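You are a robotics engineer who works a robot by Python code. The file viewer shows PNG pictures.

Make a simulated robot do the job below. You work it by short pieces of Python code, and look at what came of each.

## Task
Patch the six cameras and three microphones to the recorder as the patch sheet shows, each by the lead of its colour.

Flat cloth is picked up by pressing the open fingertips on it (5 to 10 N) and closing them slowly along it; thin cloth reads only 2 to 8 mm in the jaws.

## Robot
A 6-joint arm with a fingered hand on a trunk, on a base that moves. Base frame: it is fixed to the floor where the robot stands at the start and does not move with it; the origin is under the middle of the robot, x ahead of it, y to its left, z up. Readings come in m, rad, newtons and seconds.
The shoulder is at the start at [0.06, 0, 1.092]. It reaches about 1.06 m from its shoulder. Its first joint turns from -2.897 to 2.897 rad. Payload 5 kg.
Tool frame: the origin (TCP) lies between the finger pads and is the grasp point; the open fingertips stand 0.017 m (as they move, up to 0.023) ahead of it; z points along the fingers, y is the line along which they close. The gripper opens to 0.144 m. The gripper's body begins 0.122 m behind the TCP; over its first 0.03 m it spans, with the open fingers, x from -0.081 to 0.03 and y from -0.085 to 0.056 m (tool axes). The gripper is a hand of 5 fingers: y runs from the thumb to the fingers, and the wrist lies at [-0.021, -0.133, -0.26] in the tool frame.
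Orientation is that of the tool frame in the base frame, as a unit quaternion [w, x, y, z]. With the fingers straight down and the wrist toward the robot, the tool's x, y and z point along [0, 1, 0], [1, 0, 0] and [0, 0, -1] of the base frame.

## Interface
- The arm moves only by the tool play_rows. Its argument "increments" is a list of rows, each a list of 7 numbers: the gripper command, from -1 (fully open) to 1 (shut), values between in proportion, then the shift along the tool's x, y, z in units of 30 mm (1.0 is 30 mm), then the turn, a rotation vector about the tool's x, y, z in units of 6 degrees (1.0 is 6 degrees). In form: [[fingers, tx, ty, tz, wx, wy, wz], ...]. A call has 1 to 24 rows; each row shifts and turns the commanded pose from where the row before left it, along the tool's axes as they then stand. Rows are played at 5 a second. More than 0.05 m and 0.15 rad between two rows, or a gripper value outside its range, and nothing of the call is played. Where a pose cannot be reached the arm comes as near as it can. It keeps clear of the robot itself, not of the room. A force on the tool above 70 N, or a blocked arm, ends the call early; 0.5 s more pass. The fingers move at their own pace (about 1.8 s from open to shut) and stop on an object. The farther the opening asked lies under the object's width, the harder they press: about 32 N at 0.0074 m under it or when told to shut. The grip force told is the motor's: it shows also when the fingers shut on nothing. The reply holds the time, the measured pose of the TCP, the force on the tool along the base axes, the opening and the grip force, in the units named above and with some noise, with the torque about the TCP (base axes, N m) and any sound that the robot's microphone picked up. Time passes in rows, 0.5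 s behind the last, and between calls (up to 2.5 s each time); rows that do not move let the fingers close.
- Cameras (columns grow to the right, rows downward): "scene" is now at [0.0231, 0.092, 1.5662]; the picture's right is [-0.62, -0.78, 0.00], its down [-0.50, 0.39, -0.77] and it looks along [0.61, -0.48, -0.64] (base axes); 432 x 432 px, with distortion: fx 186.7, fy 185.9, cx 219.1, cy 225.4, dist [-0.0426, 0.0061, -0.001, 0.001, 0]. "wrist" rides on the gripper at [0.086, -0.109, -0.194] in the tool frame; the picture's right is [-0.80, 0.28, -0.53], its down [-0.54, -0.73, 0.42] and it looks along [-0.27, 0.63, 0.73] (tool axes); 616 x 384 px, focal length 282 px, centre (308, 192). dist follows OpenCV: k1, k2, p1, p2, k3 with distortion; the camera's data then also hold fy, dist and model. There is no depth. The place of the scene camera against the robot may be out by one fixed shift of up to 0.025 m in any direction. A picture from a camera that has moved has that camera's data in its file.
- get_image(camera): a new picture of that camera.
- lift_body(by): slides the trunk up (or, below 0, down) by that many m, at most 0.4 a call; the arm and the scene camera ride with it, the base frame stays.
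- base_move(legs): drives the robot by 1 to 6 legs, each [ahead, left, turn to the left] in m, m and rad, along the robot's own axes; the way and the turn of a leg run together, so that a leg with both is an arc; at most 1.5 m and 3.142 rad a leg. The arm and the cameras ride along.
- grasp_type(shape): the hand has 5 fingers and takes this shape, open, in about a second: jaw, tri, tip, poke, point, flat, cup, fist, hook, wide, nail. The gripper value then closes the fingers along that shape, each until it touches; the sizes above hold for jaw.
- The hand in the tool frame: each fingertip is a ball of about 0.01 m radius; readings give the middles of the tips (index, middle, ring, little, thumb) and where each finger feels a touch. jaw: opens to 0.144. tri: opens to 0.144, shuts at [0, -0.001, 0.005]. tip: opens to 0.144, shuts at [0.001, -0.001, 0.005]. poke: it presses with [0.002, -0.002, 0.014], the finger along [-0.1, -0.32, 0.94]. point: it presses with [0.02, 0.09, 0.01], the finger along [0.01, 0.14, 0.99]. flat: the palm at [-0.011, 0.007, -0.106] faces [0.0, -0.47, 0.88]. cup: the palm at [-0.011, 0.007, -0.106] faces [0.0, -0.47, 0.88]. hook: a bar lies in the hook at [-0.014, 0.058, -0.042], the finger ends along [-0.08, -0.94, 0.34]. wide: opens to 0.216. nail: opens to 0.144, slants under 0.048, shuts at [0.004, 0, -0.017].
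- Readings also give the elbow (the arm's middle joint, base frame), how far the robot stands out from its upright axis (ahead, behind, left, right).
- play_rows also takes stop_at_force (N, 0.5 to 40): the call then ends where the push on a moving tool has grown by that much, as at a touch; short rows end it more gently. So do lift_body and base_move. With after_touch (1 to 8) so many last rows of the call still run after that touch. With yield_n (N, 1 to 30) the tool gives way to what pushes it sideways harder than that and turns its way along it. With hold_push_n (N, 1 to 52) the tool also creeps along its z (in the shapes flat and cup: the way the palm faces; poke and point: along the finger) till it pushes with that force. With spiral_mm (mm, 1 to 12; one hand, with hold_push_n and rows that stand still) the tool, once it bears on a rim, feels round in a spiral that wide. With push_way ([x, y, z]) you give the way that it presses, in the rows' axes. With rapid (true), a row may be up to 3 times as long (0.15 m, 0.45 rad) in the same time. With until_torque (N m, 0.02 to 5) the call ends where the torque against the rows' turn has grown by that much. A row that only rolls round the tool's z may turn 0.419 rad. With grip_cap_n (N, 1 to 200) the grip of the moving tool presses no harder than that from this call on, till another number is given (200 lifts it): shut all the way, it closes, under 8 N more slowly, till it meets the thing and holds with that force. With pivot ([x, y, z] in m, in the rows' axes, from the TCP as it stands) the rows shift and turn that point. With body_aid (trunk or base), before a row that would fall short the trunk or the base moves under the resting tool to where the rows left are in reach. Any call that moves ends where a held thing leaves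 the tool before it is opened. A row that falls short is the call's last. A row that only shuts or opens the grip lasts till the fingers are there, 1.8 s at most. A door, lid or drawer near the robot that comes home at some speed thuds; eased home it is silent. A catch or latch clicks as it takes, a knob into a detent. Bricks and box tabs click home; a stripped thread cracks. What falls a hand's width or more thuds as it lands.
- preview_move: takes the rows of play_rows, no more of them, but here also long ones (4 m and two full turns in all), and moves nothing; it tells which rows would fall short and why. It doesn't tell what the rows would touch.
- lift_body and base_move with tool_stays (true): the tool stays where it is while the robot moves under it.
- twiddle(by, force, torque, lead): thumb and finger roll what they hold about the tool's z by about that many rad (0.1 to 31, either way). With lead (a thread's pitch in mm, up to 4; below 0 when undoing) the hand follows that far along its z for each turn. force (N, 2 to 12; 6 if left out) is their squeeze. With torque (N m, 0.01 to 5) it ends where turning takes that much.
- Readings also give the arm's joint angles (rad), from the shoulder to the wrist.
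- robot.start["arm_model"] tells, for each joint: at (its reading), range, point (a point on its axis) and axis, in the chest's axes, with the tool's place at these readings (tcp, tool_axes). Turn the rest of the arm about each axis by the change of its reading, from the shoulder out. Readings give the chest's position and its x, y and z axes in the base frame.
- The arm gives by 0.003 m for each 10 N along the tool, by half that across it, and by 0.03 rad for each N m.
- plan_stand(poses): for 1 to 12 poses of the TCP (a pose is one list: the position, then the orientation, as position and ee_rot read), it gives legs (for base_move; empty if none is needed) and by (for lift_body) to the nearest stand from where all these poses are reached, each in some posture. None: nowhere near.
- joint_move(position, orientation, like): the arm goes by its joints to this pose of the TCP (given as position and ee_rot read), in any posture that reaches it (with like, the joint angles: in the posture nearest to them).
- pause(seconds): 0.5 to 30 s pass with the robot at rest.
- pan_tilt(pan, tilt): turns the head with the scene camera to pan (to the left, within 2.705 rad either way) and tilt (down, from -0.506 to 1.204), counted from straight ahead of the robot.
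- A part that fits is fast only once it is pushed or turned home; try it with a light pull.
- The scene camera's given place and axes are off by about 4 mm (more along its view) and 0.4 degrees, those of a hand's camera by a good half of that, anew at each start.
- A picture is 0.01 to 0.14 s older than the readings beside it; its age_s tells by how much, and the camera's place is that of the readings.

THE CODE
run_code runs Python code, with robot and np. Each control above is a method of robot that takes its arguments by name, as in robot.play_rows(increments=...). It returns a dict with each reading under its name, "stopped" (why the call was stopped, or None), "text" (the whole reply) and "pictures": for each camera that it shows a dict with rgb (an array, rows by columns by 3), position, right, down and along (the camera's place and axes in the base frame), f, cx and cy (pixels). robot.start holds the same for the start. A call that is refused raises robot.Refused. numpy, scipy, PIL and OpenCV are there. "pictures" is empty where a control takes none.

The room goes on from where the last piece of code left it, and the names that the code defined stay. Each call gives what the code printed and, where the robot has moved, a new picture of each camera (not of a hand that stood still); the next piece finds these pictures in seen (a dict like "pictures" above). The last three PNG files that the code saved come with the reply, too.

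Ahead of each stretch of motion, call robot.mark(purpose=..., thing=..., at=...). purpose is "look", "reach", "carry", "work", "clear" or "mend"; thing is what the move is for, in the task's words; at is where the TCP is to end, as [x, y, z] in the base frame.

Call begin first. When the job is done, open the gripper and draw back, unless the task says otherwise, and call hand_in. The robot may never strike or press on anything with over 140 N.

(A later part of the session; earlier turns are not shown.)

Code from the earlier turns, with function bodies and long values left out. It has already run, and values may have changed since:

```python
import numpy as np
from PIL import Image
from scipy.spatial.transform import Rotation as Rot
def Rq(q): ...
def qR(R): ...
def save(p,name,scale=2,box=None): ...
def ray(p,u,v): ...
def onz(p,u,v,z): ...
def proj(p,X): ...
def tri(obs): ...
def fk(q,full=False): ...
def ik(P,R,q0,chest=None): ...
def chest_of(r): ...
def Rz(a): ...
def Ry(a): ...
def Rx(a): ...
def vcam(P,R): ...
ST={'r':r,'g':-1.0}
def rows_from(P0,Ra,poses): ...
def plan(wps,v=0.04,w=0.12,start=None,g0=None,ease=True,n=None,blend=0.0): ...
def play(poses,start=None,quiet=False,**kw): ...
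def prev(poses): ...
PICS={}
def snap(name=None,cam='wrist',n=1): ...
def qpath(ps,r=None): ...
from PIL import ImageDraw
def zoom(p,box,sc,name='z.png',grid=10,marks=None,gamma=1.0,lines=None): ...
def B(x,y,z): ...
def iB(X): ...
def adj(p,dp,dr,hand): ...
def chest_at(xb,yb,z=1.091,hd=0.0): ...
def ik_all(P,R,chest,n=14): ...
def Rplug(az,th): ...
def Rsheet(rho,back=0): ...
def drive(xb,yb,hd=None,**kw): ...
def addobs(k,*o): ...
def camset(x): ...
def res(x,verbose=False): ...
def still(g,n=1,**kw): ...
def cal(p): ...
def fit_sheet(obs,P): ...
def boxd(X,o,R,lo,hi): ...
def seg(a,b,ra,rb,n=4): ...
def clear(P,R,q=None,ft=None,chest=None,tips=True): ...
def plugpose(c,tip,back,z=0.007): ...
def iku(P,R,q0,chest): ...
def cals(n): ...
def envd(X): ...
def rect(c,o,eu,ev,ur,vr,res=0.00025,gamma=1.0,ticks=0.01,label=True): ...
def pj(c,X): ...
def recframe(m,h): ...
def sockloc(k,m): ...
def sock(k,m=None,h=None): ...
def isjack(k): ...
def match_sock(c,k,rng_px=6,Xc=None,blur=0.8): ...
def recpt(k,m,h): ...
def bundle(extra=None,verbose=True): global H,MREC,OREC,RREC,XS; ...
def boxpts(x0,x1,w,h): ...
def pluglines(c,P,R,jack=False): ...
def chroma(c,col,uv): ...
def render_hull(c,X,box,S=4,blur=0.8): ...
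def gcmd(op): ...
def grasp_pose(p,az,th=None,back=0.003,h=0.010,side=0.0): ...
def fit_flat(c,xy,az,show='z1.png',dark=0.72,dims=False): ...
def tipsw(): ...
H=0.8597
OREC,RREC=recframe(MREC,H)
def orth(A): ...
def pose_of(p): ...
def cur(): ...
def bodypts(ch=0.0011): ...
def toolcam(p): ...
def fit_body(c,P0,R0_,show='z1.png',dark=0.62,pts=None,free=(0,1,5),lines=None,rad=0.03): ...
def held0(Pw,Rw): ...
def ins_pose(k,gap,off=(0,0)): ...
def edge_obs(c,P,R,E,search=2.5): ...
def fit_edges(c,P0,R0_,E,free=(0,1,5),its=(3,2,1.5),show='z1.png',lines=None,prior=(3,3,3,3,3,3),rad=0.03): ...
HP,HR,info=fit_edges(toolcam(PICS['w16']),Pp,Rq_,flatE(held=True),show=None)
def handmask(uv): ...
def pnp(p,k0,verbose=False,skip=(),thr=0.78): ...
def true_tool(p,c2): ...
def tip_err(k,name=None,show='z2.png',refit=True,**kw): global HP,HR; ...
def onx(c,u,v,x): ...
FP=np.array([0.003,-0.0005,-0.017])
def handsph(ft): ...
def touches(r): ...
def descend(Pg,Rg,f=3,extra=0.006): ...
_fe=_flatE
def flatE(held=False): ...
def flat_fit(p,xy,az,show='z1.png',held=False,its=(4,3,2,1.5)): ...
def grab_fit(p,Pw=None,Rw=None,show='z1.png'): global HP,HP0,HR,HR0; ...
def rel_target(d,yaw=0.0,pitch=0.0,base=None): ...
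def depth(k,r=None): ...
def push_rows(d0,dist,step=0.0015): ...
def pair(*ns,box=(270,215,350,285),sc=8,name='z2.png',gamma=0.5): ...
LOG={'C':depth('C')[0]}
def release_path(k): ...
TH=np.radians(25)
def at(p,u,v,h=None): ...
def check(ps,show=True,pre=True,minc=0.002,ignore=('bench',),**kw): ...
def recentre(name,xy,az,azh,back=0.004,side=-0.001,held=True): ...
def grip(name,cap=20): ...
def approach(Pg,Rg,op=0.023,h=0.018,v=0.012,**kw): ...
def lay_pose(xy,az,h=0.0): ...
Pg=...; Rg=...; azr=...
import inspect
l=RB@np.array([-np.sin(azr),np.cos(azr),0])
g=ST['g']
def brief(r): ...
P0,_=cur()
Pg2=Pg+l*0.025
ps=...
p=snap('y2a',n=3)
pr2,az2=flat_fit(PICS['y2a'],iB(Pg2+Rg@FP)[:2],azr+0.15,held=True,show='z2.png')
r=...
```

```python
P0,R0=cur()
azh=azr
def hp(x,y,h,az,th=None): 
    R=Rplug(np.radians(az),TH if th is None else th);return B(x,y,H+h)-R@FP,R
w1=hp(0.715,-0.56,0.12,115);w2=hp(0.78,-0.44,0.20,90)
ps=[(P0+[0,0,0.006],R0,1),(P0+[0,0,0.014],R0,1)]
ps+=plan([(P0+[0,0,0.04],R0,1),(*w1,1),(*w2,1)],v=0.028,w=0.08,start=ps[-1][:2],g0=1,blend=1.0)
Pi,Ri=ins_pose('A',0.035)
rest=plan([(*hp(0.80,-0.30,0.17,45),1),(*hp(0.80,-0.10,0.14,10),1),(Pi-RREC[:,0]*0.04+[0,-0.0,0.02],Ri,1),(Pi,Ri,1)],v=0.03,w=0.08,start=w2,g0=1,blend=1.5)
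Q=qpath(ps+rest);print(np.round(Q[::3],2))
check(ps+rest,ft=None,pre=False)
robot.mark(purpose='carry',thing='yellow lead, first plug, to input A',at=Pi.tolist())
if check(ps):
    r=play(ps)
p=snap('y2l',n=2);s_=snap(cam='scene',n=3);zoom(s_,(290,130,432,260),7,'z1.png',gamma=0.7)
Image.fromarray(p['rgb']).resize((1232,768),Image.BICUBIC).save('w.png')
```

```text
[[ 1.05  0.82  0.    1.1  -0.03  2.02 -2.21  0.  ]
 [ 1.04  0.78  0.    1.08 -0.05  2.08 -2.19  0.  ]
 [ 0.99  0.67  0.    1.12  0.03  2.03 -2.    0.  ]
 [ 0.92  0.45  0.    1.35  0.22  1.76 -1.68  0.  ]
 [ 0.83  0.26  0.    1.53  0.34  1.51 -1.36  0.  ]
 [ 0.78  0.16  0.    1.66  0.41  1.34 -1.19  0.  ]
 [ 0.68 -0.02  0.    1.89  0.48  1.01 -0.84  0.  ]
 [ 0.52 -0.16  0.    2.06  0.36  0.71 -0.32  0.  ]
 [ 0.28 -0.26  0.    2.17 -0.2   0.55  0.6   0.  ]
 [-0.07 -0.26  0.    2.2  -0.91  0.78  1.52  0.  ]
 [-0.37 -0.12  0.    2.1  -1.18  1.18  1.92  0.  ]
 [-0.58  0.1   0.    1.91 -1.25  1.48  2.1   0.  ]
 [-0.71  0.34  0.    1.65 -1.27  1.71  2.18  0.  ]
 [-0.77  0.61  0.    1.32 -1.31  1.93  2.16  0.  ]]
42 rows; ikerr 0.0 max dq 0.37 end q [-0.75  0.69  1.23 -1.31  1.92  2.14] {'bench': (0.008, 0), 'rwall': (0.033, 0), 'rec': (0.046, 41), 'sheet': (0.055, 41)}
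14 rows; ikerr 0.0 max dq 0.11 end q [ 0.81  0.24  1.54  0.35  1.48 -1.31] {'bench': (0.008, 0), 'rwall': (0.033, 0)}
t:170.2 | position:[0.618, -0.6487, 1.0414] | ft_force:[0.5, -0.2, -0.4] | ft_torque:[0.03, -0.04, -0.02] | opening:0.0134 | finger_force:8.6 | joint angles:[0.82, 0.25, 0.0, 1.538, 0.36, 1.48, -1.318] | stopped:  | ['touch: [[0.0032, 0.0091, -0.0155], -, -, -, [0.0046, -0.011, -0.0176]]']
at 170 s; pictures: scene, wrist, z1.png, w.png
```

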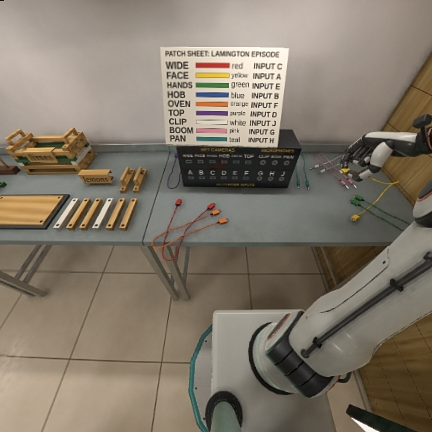

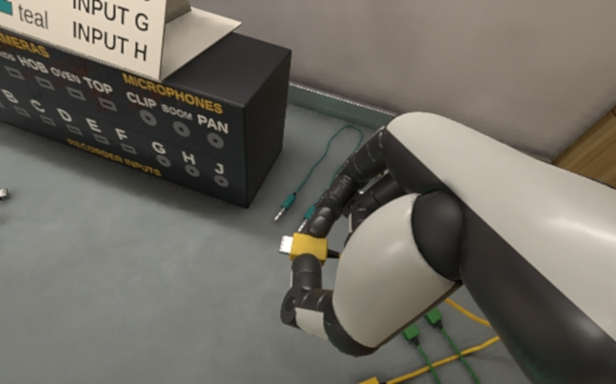

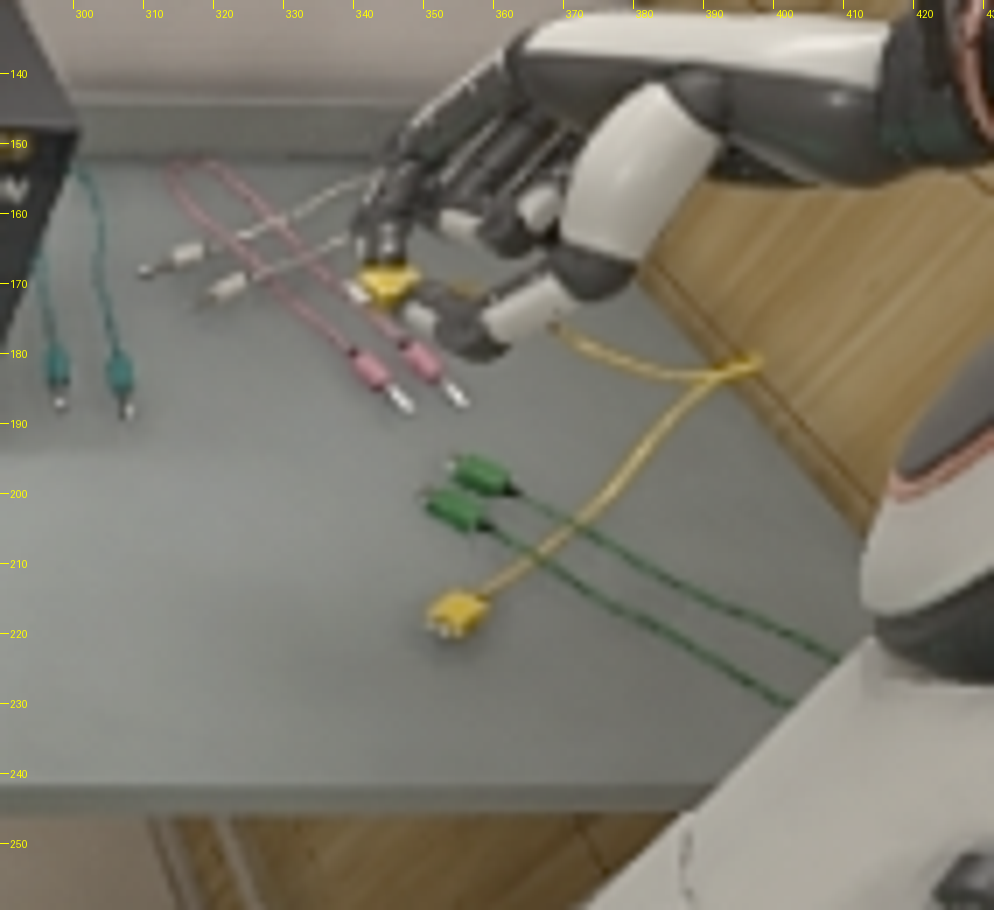

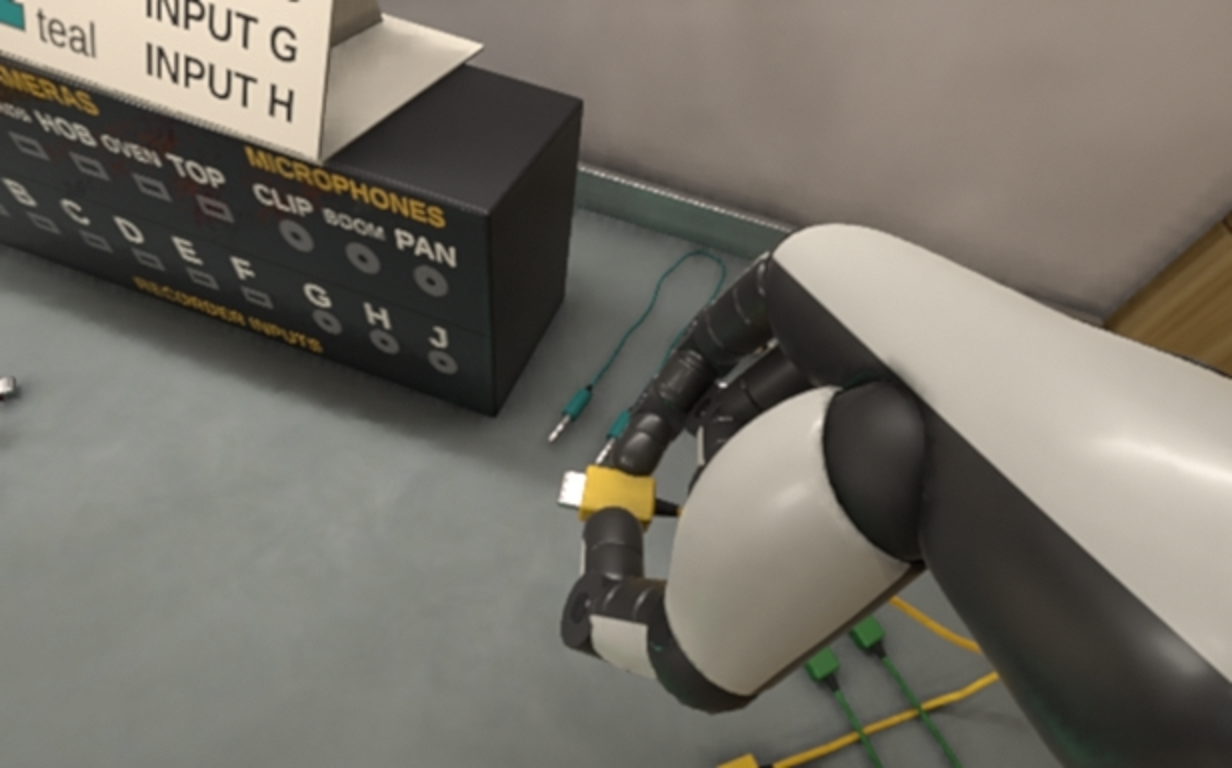

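```python
p=snap('y2l',n=4);pair('y2g','y2l',gamma=0.7)
P_,R_,info=fit_edges(toolcam(p),HP,HR,flatE(held=True),show='z1.png')
print('in hand moved',np.round(HR.T@(P_-HP)*1000,1),np.round(np.degrees(Rot.from_matrix(HR.T@R_).as_rotvec()),1),info)
print(ST['r']['fingertips']);print(list(PICS))
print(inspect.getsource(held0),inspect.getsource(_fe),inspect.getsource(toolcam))
```

```text
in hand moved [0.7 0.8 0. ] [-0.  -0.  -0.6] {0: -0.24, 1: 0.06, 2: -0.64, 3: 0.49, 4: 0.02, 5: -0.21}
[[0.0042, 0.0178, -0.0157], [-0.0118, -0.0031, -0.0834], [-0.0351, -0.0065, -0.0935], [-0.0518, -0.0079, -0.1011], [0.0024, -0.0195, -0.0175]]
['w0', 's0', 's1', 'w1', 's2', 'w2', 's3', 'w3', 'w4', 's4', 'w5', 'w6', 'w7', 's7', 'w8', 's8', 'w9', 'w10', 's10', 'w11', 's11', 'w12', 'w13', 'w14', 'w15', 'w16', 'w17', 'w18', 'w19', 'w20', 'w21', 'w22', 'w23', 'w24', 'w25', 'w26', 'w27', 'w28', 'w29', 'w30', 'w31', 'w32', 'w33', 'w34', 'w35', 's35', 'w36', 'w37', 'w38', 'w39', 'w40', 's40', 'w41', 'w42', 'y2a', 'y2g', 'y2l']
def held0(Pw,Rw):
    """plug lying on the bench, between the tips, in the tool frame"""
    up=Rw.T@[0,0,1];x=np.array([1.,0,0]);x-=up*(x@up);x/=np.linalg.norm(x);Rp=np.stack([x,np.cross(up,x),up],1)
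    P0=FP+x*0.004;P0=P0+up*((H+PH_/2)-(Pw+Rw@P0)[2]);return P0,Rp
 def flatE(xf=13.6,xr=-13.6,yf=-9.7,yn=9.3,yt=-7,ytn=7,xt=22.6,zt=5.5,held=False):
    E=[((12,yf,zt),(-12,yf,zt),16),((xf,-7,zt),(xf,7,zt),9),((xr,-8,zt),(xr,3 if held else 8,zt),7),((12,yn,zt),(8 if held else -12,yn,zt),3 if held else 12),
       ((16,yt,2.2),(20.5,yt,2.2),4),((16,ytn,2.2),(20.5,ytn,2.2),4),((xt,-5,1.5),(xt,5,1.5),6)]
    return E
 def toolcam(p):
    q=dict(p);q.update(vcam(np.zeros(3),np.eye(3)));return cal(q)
at 170 s; pictures: z2.png, z1.png
```

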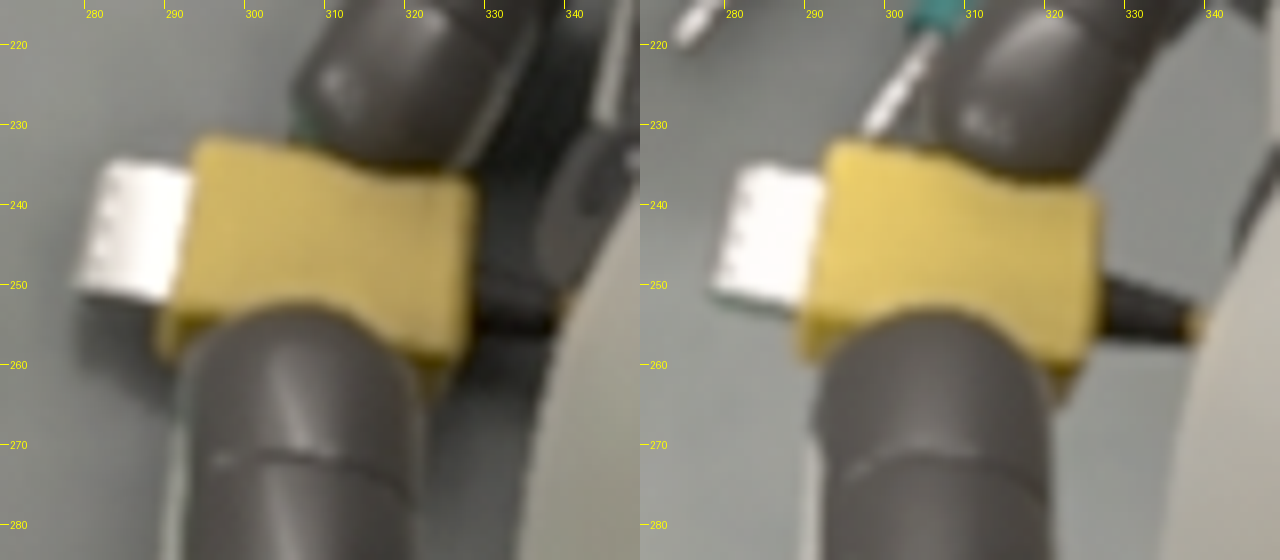

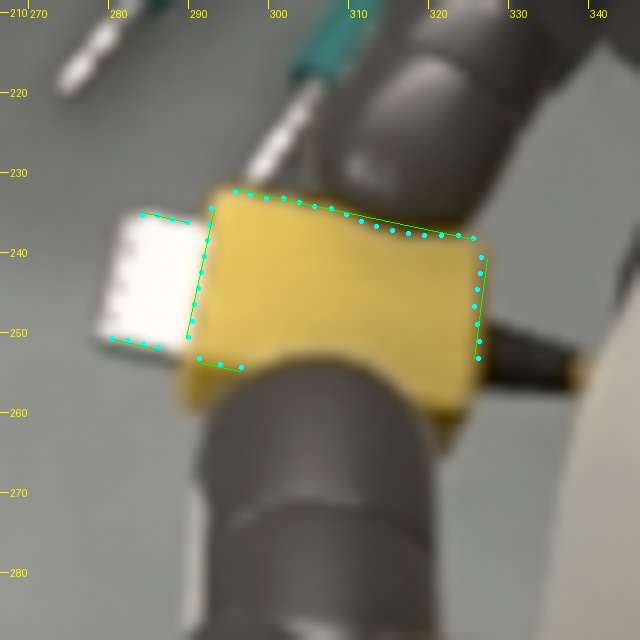

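```python
HP,HR=P_,R_
w3=hp(0.81,-0.30,0.19,45);w4=hp(0.80,-0.16,0.17,12)
ps=plan([(*w3,1),(*w4,1)],v=0.025,w=0.075,blend=1.0)
if check(ps): r=play(ps)
s_=snap(cam='scene',n=3);zoom(s_,(210,120,432,260),5,'z1.png',gamma=0.7)
```

```text
20 rows; ikerr 0.0 max dq 0.29 end q [-0.32 -0.15  2.06 -1.16  1.24  1.85] {}
t:175.3 | position:[0.7218, -0.3924, 1.0101] | ft_force:[0.2, 0.7, -0.8] | ft_torque:[0.02, -0.01, 0.0] | opening:0.0135 | finger_force:8.5 | joint angles:[-0.305, -0.143, 0.0, 2.061, -1.161, 1.22, 1.847] | stopped:  | ['touch: [[0.0029, 0.0087, -0.0165], -, -, -, [0.0046, -0.0112, -0.0166]]']
at 175 s; pictures: scene, wrist, z1.png
```

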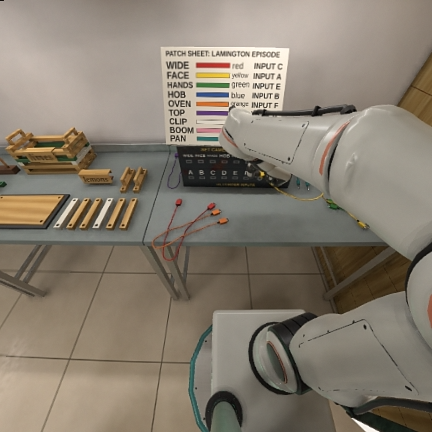

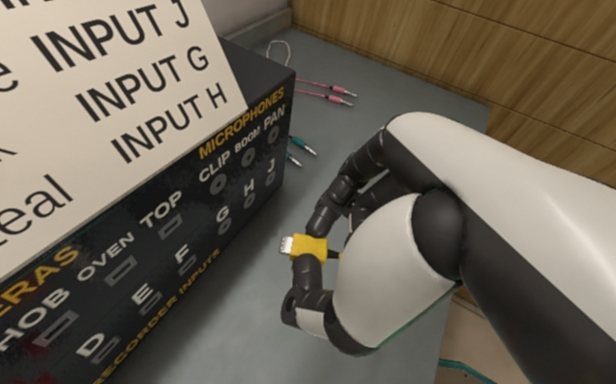

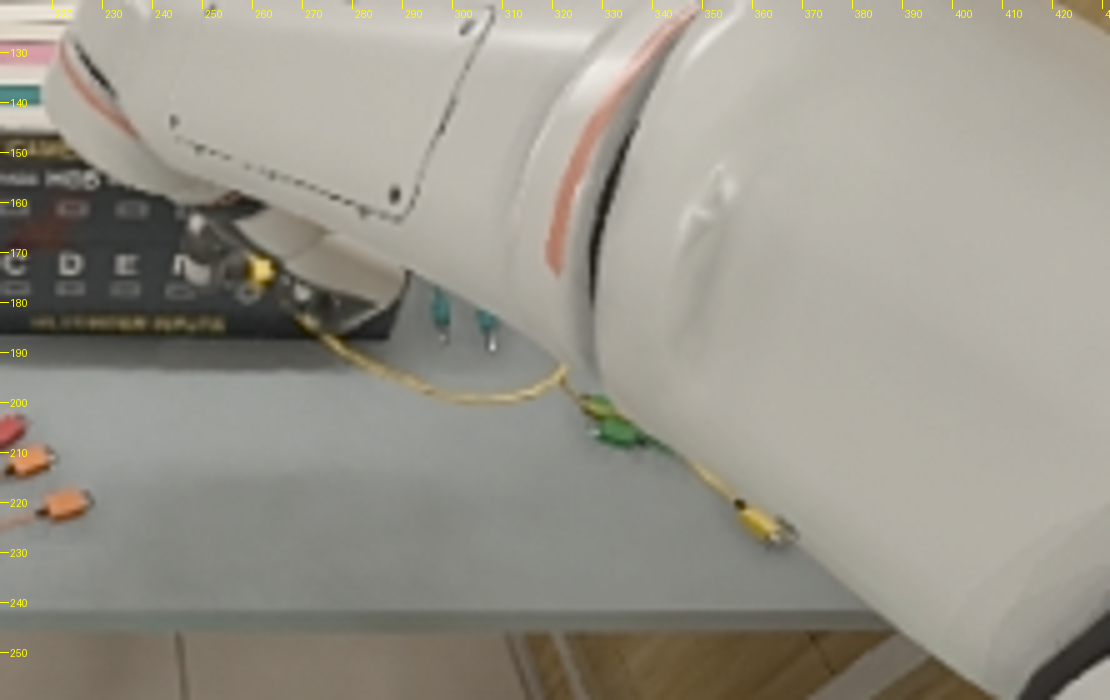

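```python
Pi,Ri=ins_pose('A',0.035)
print(np.round(iB(Pi),3))
w5=(B(0.81,0.03,H+0.115),Ri)
ps=plan([(*w5,1),(Pi-RREC[:,0]*0.025+[0,0,0.008],Ri,1),(Pi,Ri,1)],v=0.026,w=0.075,blend=1.2)
if check(ps): r=play(ps)
e,ang=tip_err('A','yA')
s_=snap(cam='scene',n=3);zoom(s_,(140,120,400,260),5,'z1.png',gamma=0.7)
```

```text
[0.868 0.112 0.903]
15 rows; ikerr 0.0 max dq 0.08 end q [-0.74  0.68  1.25 -1.31  1.9   2.14] {'bench': (0.049, 14), 'rec': (0.048, 14), 'sheet': (0.056, 14)}
t:179.3 | position:[0.8627, -0.15, 0.9037] | ft_force:[0.2, -0.2, 0.4] | ft_torque:[0.0, 0.0, 0.0] | opening:0.0134 | finger_force:9.3 | joint angles:[-0.738, 0.677, 0.0, 1.243, -1.306, 1.909, 2.133] | stopped:  | ['touch: [[0.0028, 0.0089, -0.0164], -, -, -, [0.0047, -0.0109, -0.0168]]']
pnp 8 shift [ 2.   0.9 -1. ] rot [1.5 1.3 0. ] rms 0.36 {'OVEN': [-0.0, 1.1], 'A': [0.1, -0.8]}
in hand moved [0.  0.2 0. ] [ 0.  -0.  -1.6] {0: -0.22, 1: -0.0, 2: -0.02, 3: 0.12, 4: -0.21, 5: -0.05}
tip-socket (in,left,up) mm [-33.03   0.97   1.18] angles [-0.1  0.3 -1.8]
at 180 s; pictures: scene, wrist, z2.png, z1.png
```

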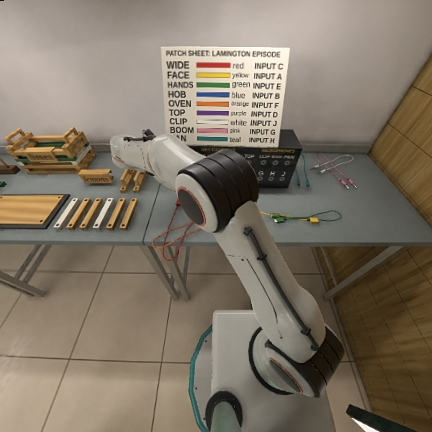

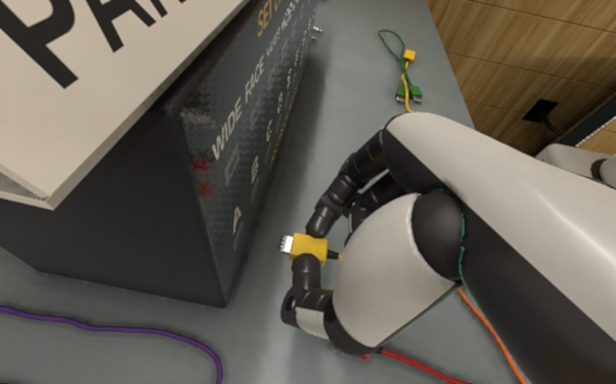

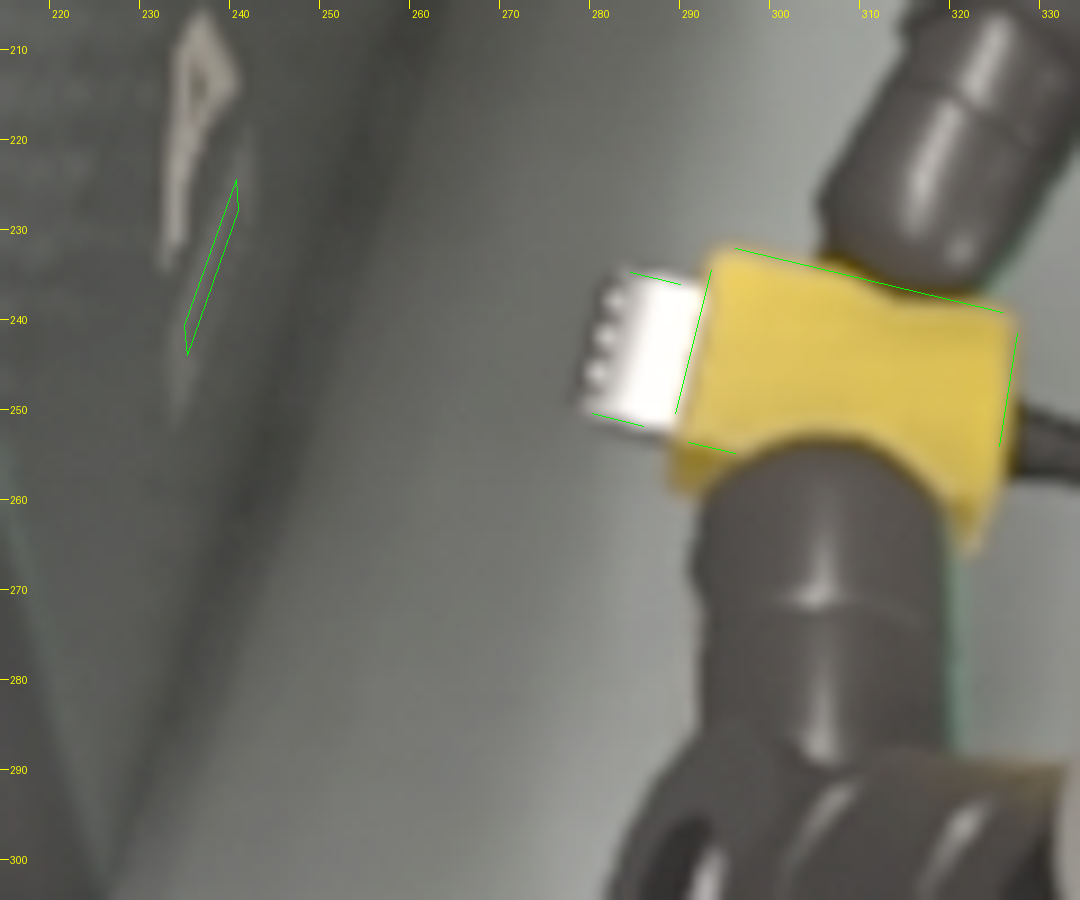

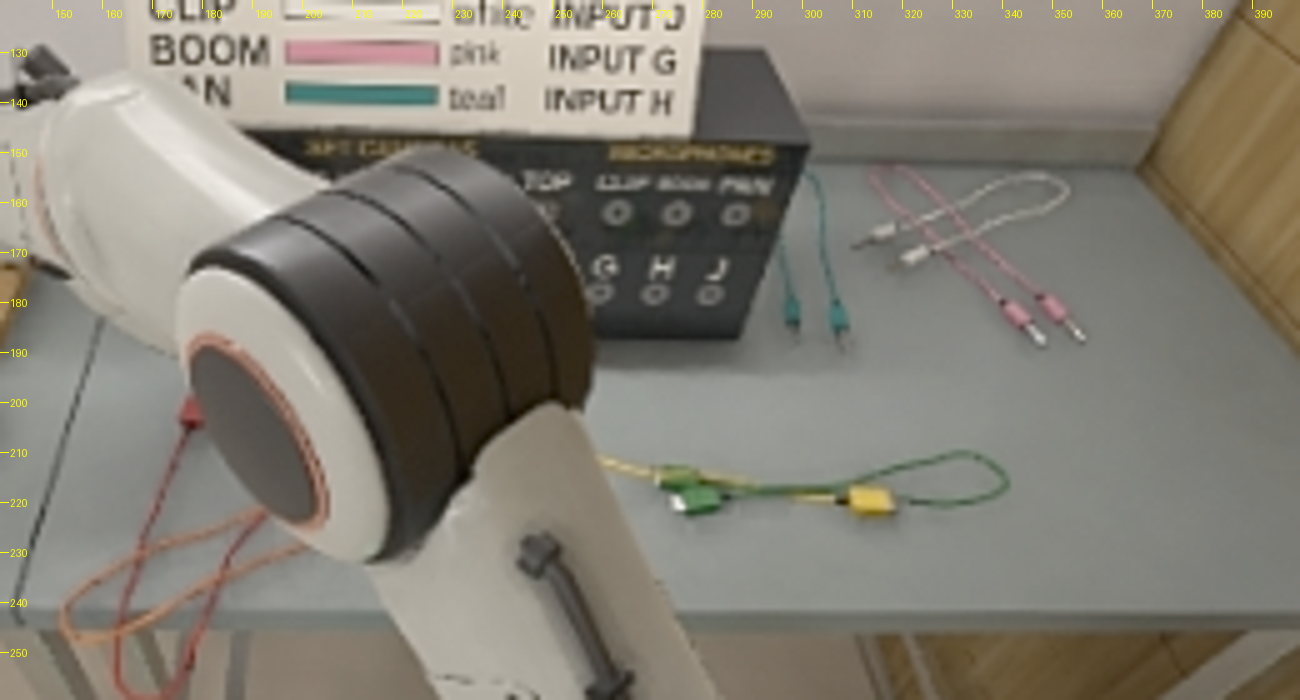

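```python
def ins_rows(e,yaw,pitch,depth_to,base,gap=0.003,step=0.0018):
    """e: true tip error (in,left,up); rows from the hover to a commanded depth"""
    out=[];D=-e[0]-gap
    for f,fl in((0.2,0.35),(0.5,0.8),(0.78,1),(0.93,1),(1,1)):
        out.append((*rel_target([D*f,-e[1]*fl,-e[2]*fl],yaw*fl,pitch*fl,base),1))
    n=int(np.ceil((gap+depth_to)/step))
    for i in range(1,n+1): out.append((*rel_target([D+(gap+depth_to)*i/n,-e[1],-e[2]],yaw,pitch,base),1))
    return out
def along(pose,ds,g=1): return [(pose[0]+RREC[:,0]*d,pose[1],g) for d in ds]
base=cur();et=np.array([e[0],0.00165,0.00205])
ps=ins_rows(et,np.radians(0.3),np.radians(1.8),0.009,base)
robot.mark(purpose='work',thing='yellow plug into input A',at=ps[-1][0].tolist())
r=play(ps[:5],start=base,quiet=True)
r=play(ps[5:],start=ps[4][:2],stop_at_force=13);depth('A');CMD=ps[-1][:2]
p=snap('yA2',n=3);pair('yA','yA2',box=(255,210,345,285),sc=7,gamma=0.7)
```

```text
t:182.9 | position:[0.9015, -0.1622, 0.9019] | ft_force:[-9.6, 2.4, 1.0] | ft_torque:[-0.02, -0.08, 0.02] | opening:0.0136 | finger_force:20.1 | joint angles:[-0.691, 0.792, 0.0, 1.052, -1.337, 1.967, 1.997] | stopped:  | ['touch: [[-0.0001, 0.0104, -0.0113], -, -, -, [-0.0012, -0.0102, -0.011]]']
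tip by reading (in,left,up) [ 6.7  0.  -1.5] force [-9.9 -0.8  1. ]
at 183 s; pictures: scene, wrist, z2.png
```

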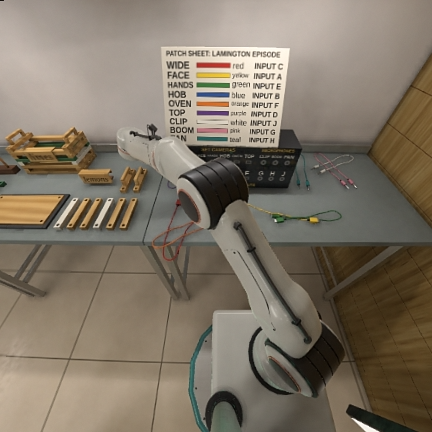

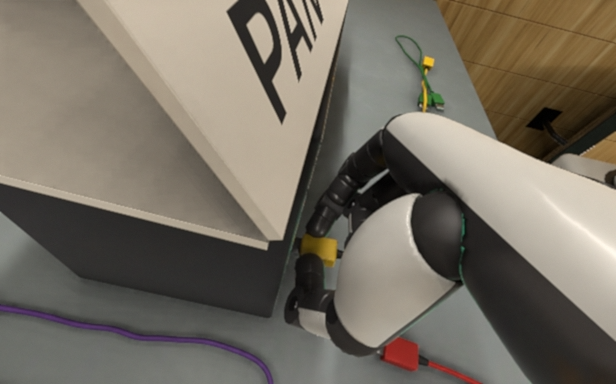

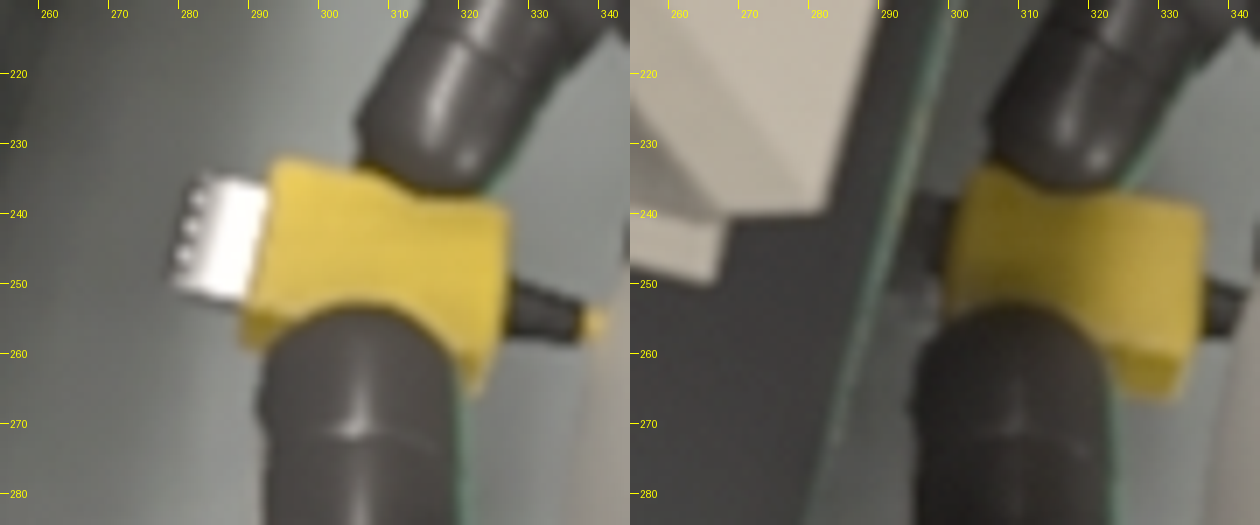

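```python
p=snap('yA2',n=8)
Pn,Rn,info=fit_edges(toolcam(p),HP-HR[:,0]*0.006,HR,flatE(held=True)[:3],show='z1.png',its=(4,3,2,1.5),prior=(6,)*6)
print('in hand moved',np.round(HR.T@(Pn-HP)*1000,1),np.round(np.degrees(Rot.from_matrix(HR.T@Rn).as_rotvec()),1),info)
c=cal(p);X=sock('A')+RREC@np.array([0.002,0.0009,-0.001])*-1;q=lambda a,b:pj(c,X+RREC@np.array([0,a,b]))[0]
sl=[[q(-.0074,-.0027),q(.0074,-.0027),q(.0074,.0027),q(-.0074,.0027),q(-.0074,-.0027)]]
zoom(p,(275,215,350,280),14,'z2.png',gamma=0.45,lines=sl)
print(RREC.T@(c['position']-sock('A')), ST['r']['fingertips'])
```

```text
in hand moved [-7.5 -1.1  0. ] [0.  0.  4.1] {0: 0.01, 1: -0.08, 2: 0.08}
[0.00107566 0.10575019 0.19650988] [[0.0034, 0.0174, -0.0157], [-0.0118, -0.0031, -0.0834], [-0.0351, -0.0065, -0.0935], [-0.0518, -0.0079, -0.1011], [0.002, -0.0178, -0.018]]
at 183 s; pictures: z1.png, z2.png
```

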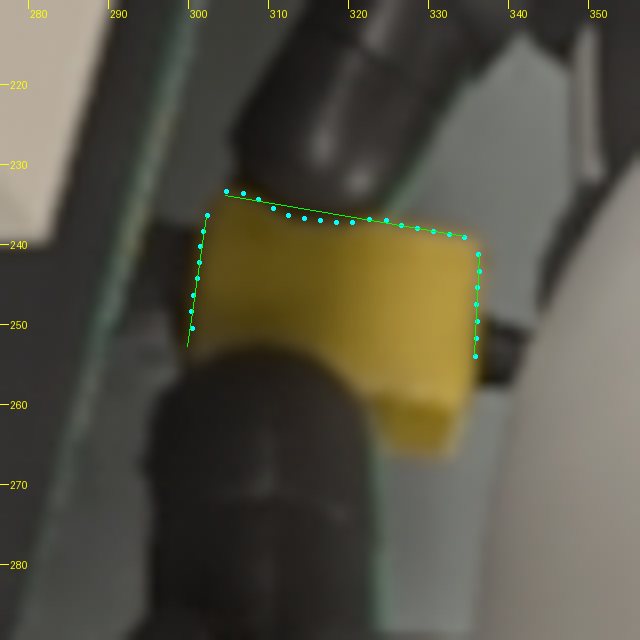

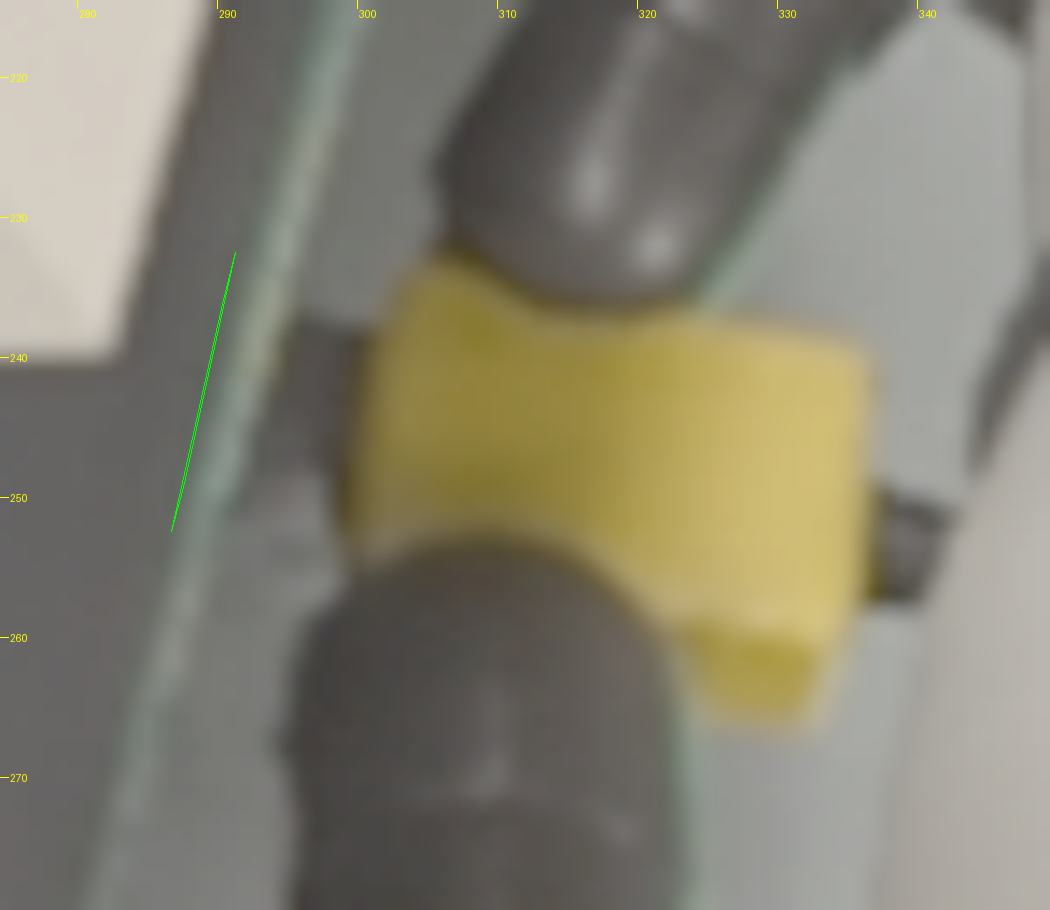

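```python
HP,HR=Pn,HR
ps=along(CMD,[0.0013,0.0026,0.004,0.004,0.004])
r=play(ps,start=CMD);CMD=ps[-1][:2];depth('A')
p=snap('yA3',n=6);pair('yA2','yA3',box=(275,215,350,280),sc=9,gamma=0.45)
Pn,Rn,info=fit_edges(toolcam(p),HP,HR,flatE(held=True)[:3],show=None,its=(4,3,2,1.5),prior=(6,)*6)
print('in hand moved',np.round(HR.T@(Pn-HP)*1000,1),np.round(np.degrees(Rot.from_matrix(HR.T@Rn).as_rotvec()),1),info)
```

```text
t:184.1 | position:[0.9043, -0.1637, 0.9009] | ft_force:[-7.6, 3.3, 0.2] | mean force:[-8.73, 1.8, 0.79] | ft_torque:[-0.02, -0.1, 0.04] | opening:0.0135 | finger_force:19.8 | joint angles:[-0.688, 0.801, 0.0, 1.035, -1.34, 1.97, 1.99] | stopped:  | ['touch: [[-0.0012, 0.01, -0.0093], -, -, -, [-0.001, -0.0091, -0.0105]]']
tip by reading (in,left,up) [ 2.3 -1.3 -2.2] force [-8.8 -1.1  0.8]
in hand moved [ 2.1  1.2 -0. ] [ 0.   0.  11.8] {0: 0.06, 1: 0.73, 2: -0.64}
at 184 s; pictures: scene, wrist, z2.png
```

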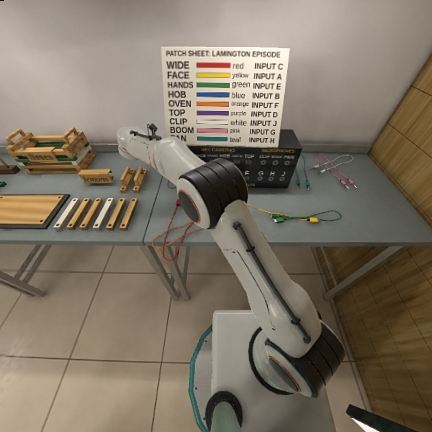

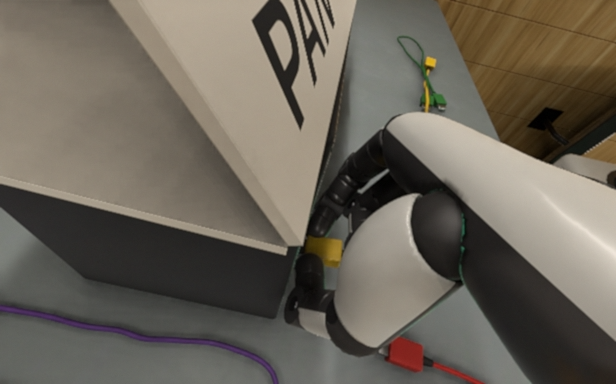

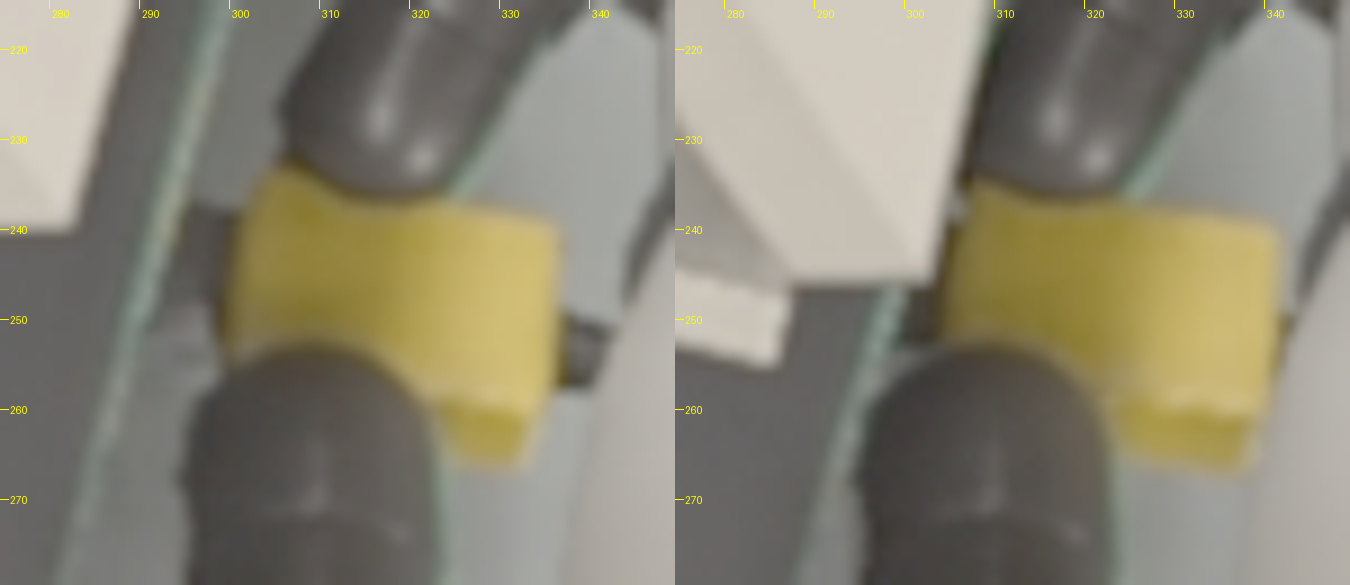

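```python
names=[f'w{i}' for i in range(17,35)]+['y2g','yA']
W=Image.new('RGB',(5*320,4*280));d=ImageDraw.Draw(W)
for i,n in enumerate(names):
    W.paste(zoom(PICS[n],(272,205,352,275),4,None,grid=0,gamma=0.6),((i%5)*320,(i//5)*280));d.text(((i%5)*320+4,(i//5)*280+4),n,fill=(0,255,255))
W.save('z1.png')
print(ST.keys());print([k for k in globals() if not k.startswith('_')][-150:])
```

```text
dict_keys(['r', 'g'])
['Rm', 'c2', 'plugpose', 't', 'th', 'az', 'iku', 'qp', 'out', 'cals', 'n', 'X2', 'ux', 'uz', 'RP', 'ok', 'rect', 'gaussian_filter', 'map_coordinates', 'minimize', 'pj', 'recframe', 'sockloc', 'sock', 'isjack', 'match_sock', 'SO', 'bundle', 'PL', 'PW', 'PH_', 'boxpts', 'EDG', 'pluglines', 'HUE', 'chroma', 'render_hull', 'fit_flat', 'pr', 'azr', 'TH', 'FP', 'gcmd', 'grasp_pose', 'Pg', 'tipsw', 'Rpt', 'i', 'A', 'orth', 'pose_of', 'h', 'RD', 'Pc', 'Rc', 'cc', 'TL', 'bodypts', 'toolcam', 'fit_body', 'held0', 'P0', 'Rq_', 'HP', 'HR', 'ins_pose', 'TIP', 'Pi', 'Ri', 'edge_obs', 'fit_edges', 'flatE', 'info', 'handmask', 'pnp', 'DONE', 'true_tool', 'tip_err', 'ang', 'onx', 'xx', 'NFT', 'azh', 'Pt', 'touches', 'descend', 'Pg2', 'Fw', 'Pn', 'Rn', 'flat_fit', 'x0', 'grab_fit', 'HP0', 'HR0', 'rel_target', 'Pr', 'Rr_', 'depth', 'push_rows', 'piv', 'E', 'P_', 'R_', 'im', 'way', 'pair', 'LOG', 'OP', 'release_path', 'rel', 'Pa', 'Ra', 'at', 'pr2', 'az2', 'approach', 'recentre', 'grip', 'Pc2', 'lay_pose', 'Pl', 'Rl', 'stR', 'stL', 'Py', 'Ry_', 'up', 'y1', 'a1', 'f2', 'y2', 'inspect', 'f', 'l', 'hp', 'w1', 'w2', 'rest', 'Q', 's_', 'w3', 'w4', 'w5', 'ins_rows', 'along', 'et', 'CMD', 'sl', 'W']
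at 184 s; pictures: z1.png
```

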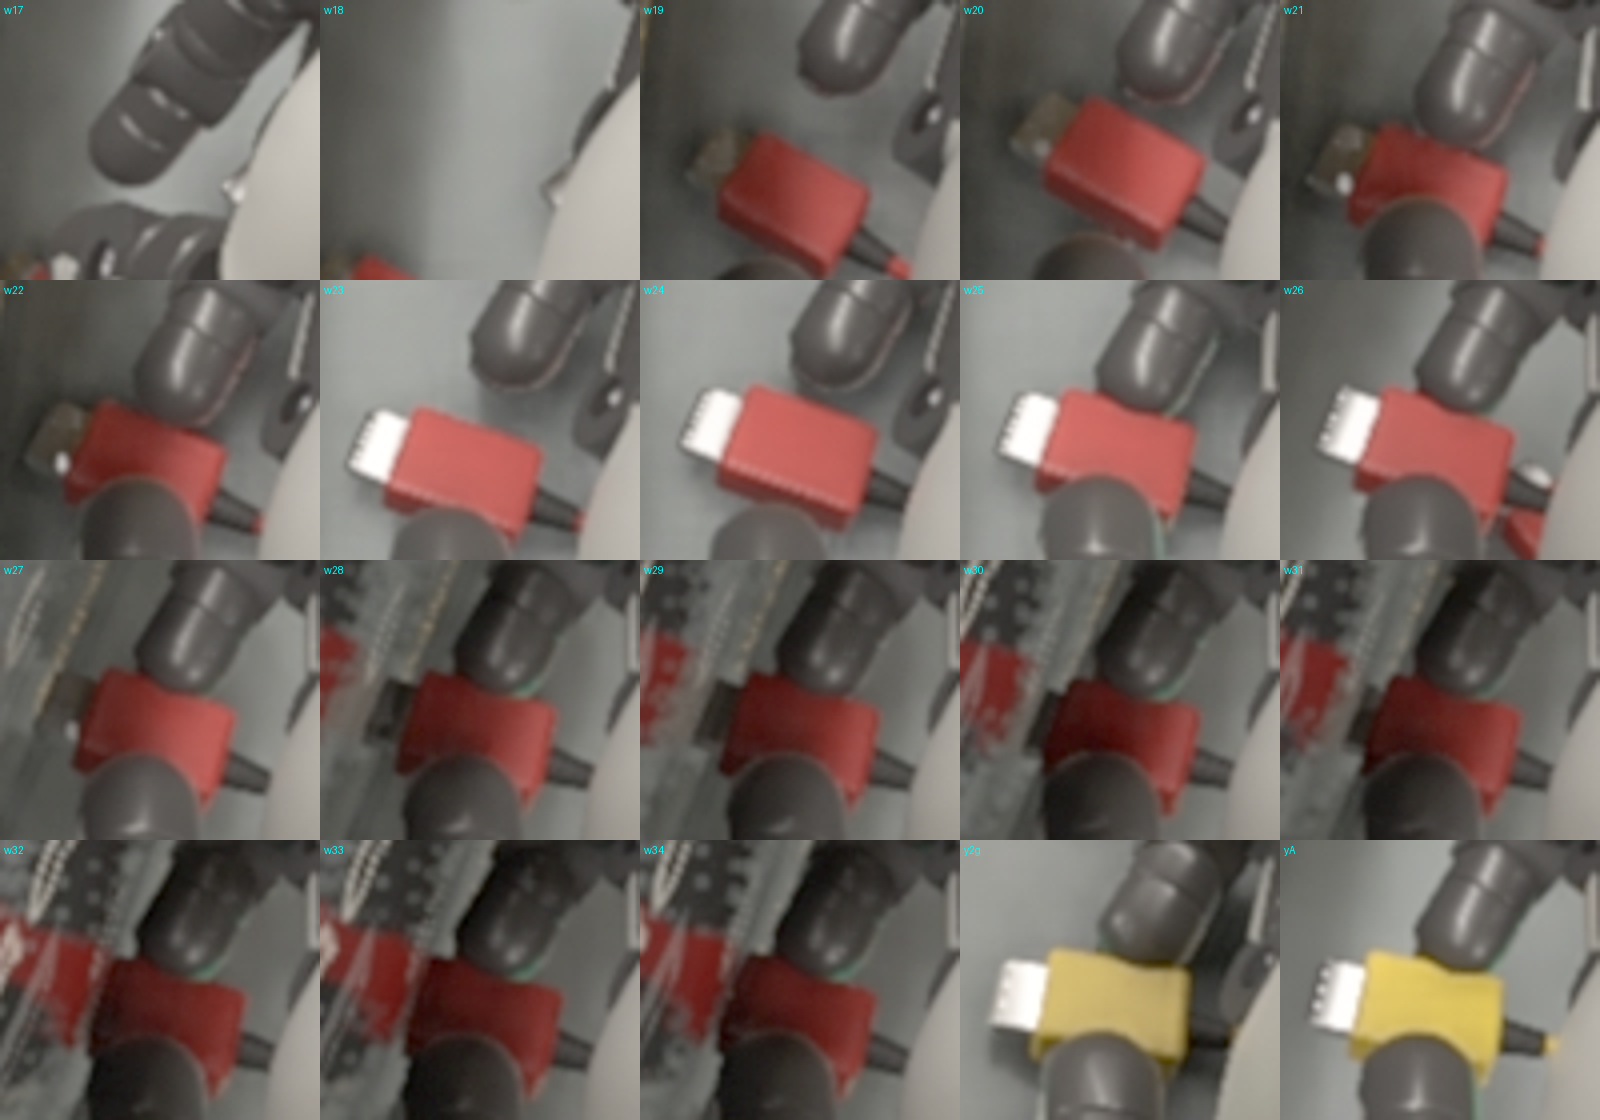

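```python
print(type(LOG),len(LOG))
for x in (LOG if isinstance(LOG,list) else LOG.items()): print(str(x)[:600])
print(ST['r']['text'])
for n in ['w25','w26','w27','w28','w29','w30','w31','w32','w33','w34','yA','yA2','yA3']:
    c=cal(PICS[n]);k='C' if n[0]=='w' else 'A'
    print(n,np.round(RREC.T@(c['position']-sock(k))*1000,1),{k_:v for k_,v in PICS[n].items() if k_ in('t','age_s','taken')})
```

```text
<class 'dict'> 1
('C', array([0.00726121, 0.00001356, 0.00038272]))
t: 184.1
position: [0.9043, -0.1637, 0.9009]
ee_rot: [0.05, 0.954, -0.222, 0.196]
ft_force: [-7.6, 3.3, 0.2]
mean force: [-8.73, 1.8, 0.79]
ft_torque: [-0.02, -0.1, 0.04]
opening: 0.0135
finger_force: 19.8
shape: nail
fingertips: [[0.0034, 0.0174, -0.0157], [-0.0118, -0.0031, -0.0834], [-0.0351, -0.0065, -0.0935], [-0.0518, -0.0079, -0.1011], [0.002, -0.0178, -0.018]]
touch: [[-0.0012, 0.01, -0.0093], -, -, -, [-0.001, -0.0091, -0.0105]]
joint angles: [-0.688, 0.801, 0.0, 1.035, -1.34, 1.97, 1.99]
elbow: [0.4768, -0.1451, 1.2013]
joints allow a turn about the tool's z of: [1.571, -5.934]
trunk travel left (down, up): [-0.394, 0.196]
robot x, y, heading: [0.1592, -0.2312, -0.301]
stands out: [0.727, 0.319, 0.496, 0.319]
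chest position: [0.1599, -0.2325, 0.9834]
chest axes: [[0.9556, -0.2948, -0.0006], [0.2948, 0.9556, -0.0016], [0.0011, 0.0013, 1.0]]
head pan, tilt: [0.002, 0.901]
stops so far: 1
w25 [-33.9 162.1 152. ] {'age_s': 0.09}
w26 [-61.1 105.3 198.7] {'age_s': 0.099}
w27 [-32.4 104.5 198.6] {'age_s': 0.099}
w28 [-25.  105.  200.9] {'age_s': 0.1}
w29 [-23.7 104.9 198.4] {'age_s': 0.099}
w30 [-22.4 106.2 203.4] {'age_s': 0.112}
w31 [-23.4 107.3 201.6] {'age_s': 0.112}
w32 [-19.8 106.  200. ] {'age_s': 0.096}
w33 [-20.5 105.3 201.8] {'age_s': 0.109}
w34 [-21.6 106.1 201.2] {'age_s': 0.096}
yA [-44.1 105.9 201.1] {'age_s': 0.098}
yA2 [  1.1 105.8 196.5] {'age_s': 0.096}
yA3 [  6.4 106.6 197.3] {'age_s': 0.088}
at 184 s; pictures: none, as the robot has not moved
```

```python
PICS['yA3']=snap(n=10)
def Efull(kind):
    zt=5.75;xf=13.6;xr=-13.6;yf=-9.7;yn=9.3
    if kind=='back': # fingers near the front
        return [((-1,yf,zt),(-12,yf,zt),10),((xf,-7,zt),(xf,4,zt),7),((xr,-8,zt),(xr,8,zt),12),((-4,9.7,-5.75),(-11.5,9.7,-5.75),6),((xr,9.7,4),(xr,9.7,-4),4)]
    if kind=='mid':
        return [((12,yf,zt),(7,yf,zt),4),((-9,yf,zt),(-12,yf,zt),3),((xf,-7,zt),(xf,7,zt),9),((xr,-8,zt),(xr,6,zt),9),((16,-7,2.2),(20.5,-7,2.2),4),((16,7,2.2),(20.5,7,2.2),4)]
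Hh=(HP+HR[:,0]*0.0075-HR[:,1]*-0.0011,HR)
for n,kind,dx in(('y2g','mid',0),('yA','mid',0),('yA2','back',-0.0075),('yA3','back',-0.011)):
    P0_=HP0+HR0[:,0]*dx
    Pn,Rn,info=fit_edges(toolcam(PICS[n]),P0_,HR0,Efull(kind),free=(0,1,4,5),show=f'f_{n}.png',its=(3,2,1.5),prior=(6,6,6,6,6,6))
    Rt=pose_of(PICS[n])[1]
    print(n,np.round(HR0.T@(Pn-HP0)*1000,1),np.round(np.degrees(Rot.from_matrix(HR0.T@Rn).as_rotvec()),1),'vs rec',np.round(np.degrees(Rot.from_matrix(RREC.T@Rt@Rn).as_rotvec()),1),info)
```

```text
y2g [-0.  -0.1 -0. ] [ 0.  -0.1  0.5] vs rec [  0.2  -0.1 131.1] {0: -0.12, 1: 0.01, 2: -0.07, 3: 0.08, 4: -0.14, 5: -0.06}
yA [0.9 0.9 0. ] [-0.  -2.5 -0.7] vs rec [ 0.  -2.2 -0.2] {0: -0.33, 1: -0.01, 2: -0.05, 3: 0.41, 4: -0.19, 5: -0.07}
yA2 [-6.6 -0.3 -0. ] [-0.  -2.2  0.3] vs rec [-0.1 -0.4  0.9] {0: -0.11, 1: -0.04, 2: 0.09, 3: 0.81, 4: -0.7}
yA3 [-10.8  -1.3   0. ] [-0.   0.4 -4.3] vs rec [-0.2  2.3 -3.6] {0: -0.37, 1: -0.27, 2: 0.29, 3: 0.69, 4: -0.32}
at 184 s; pictures: f_yA.png, f_yA2.png, f_yA3.png
```

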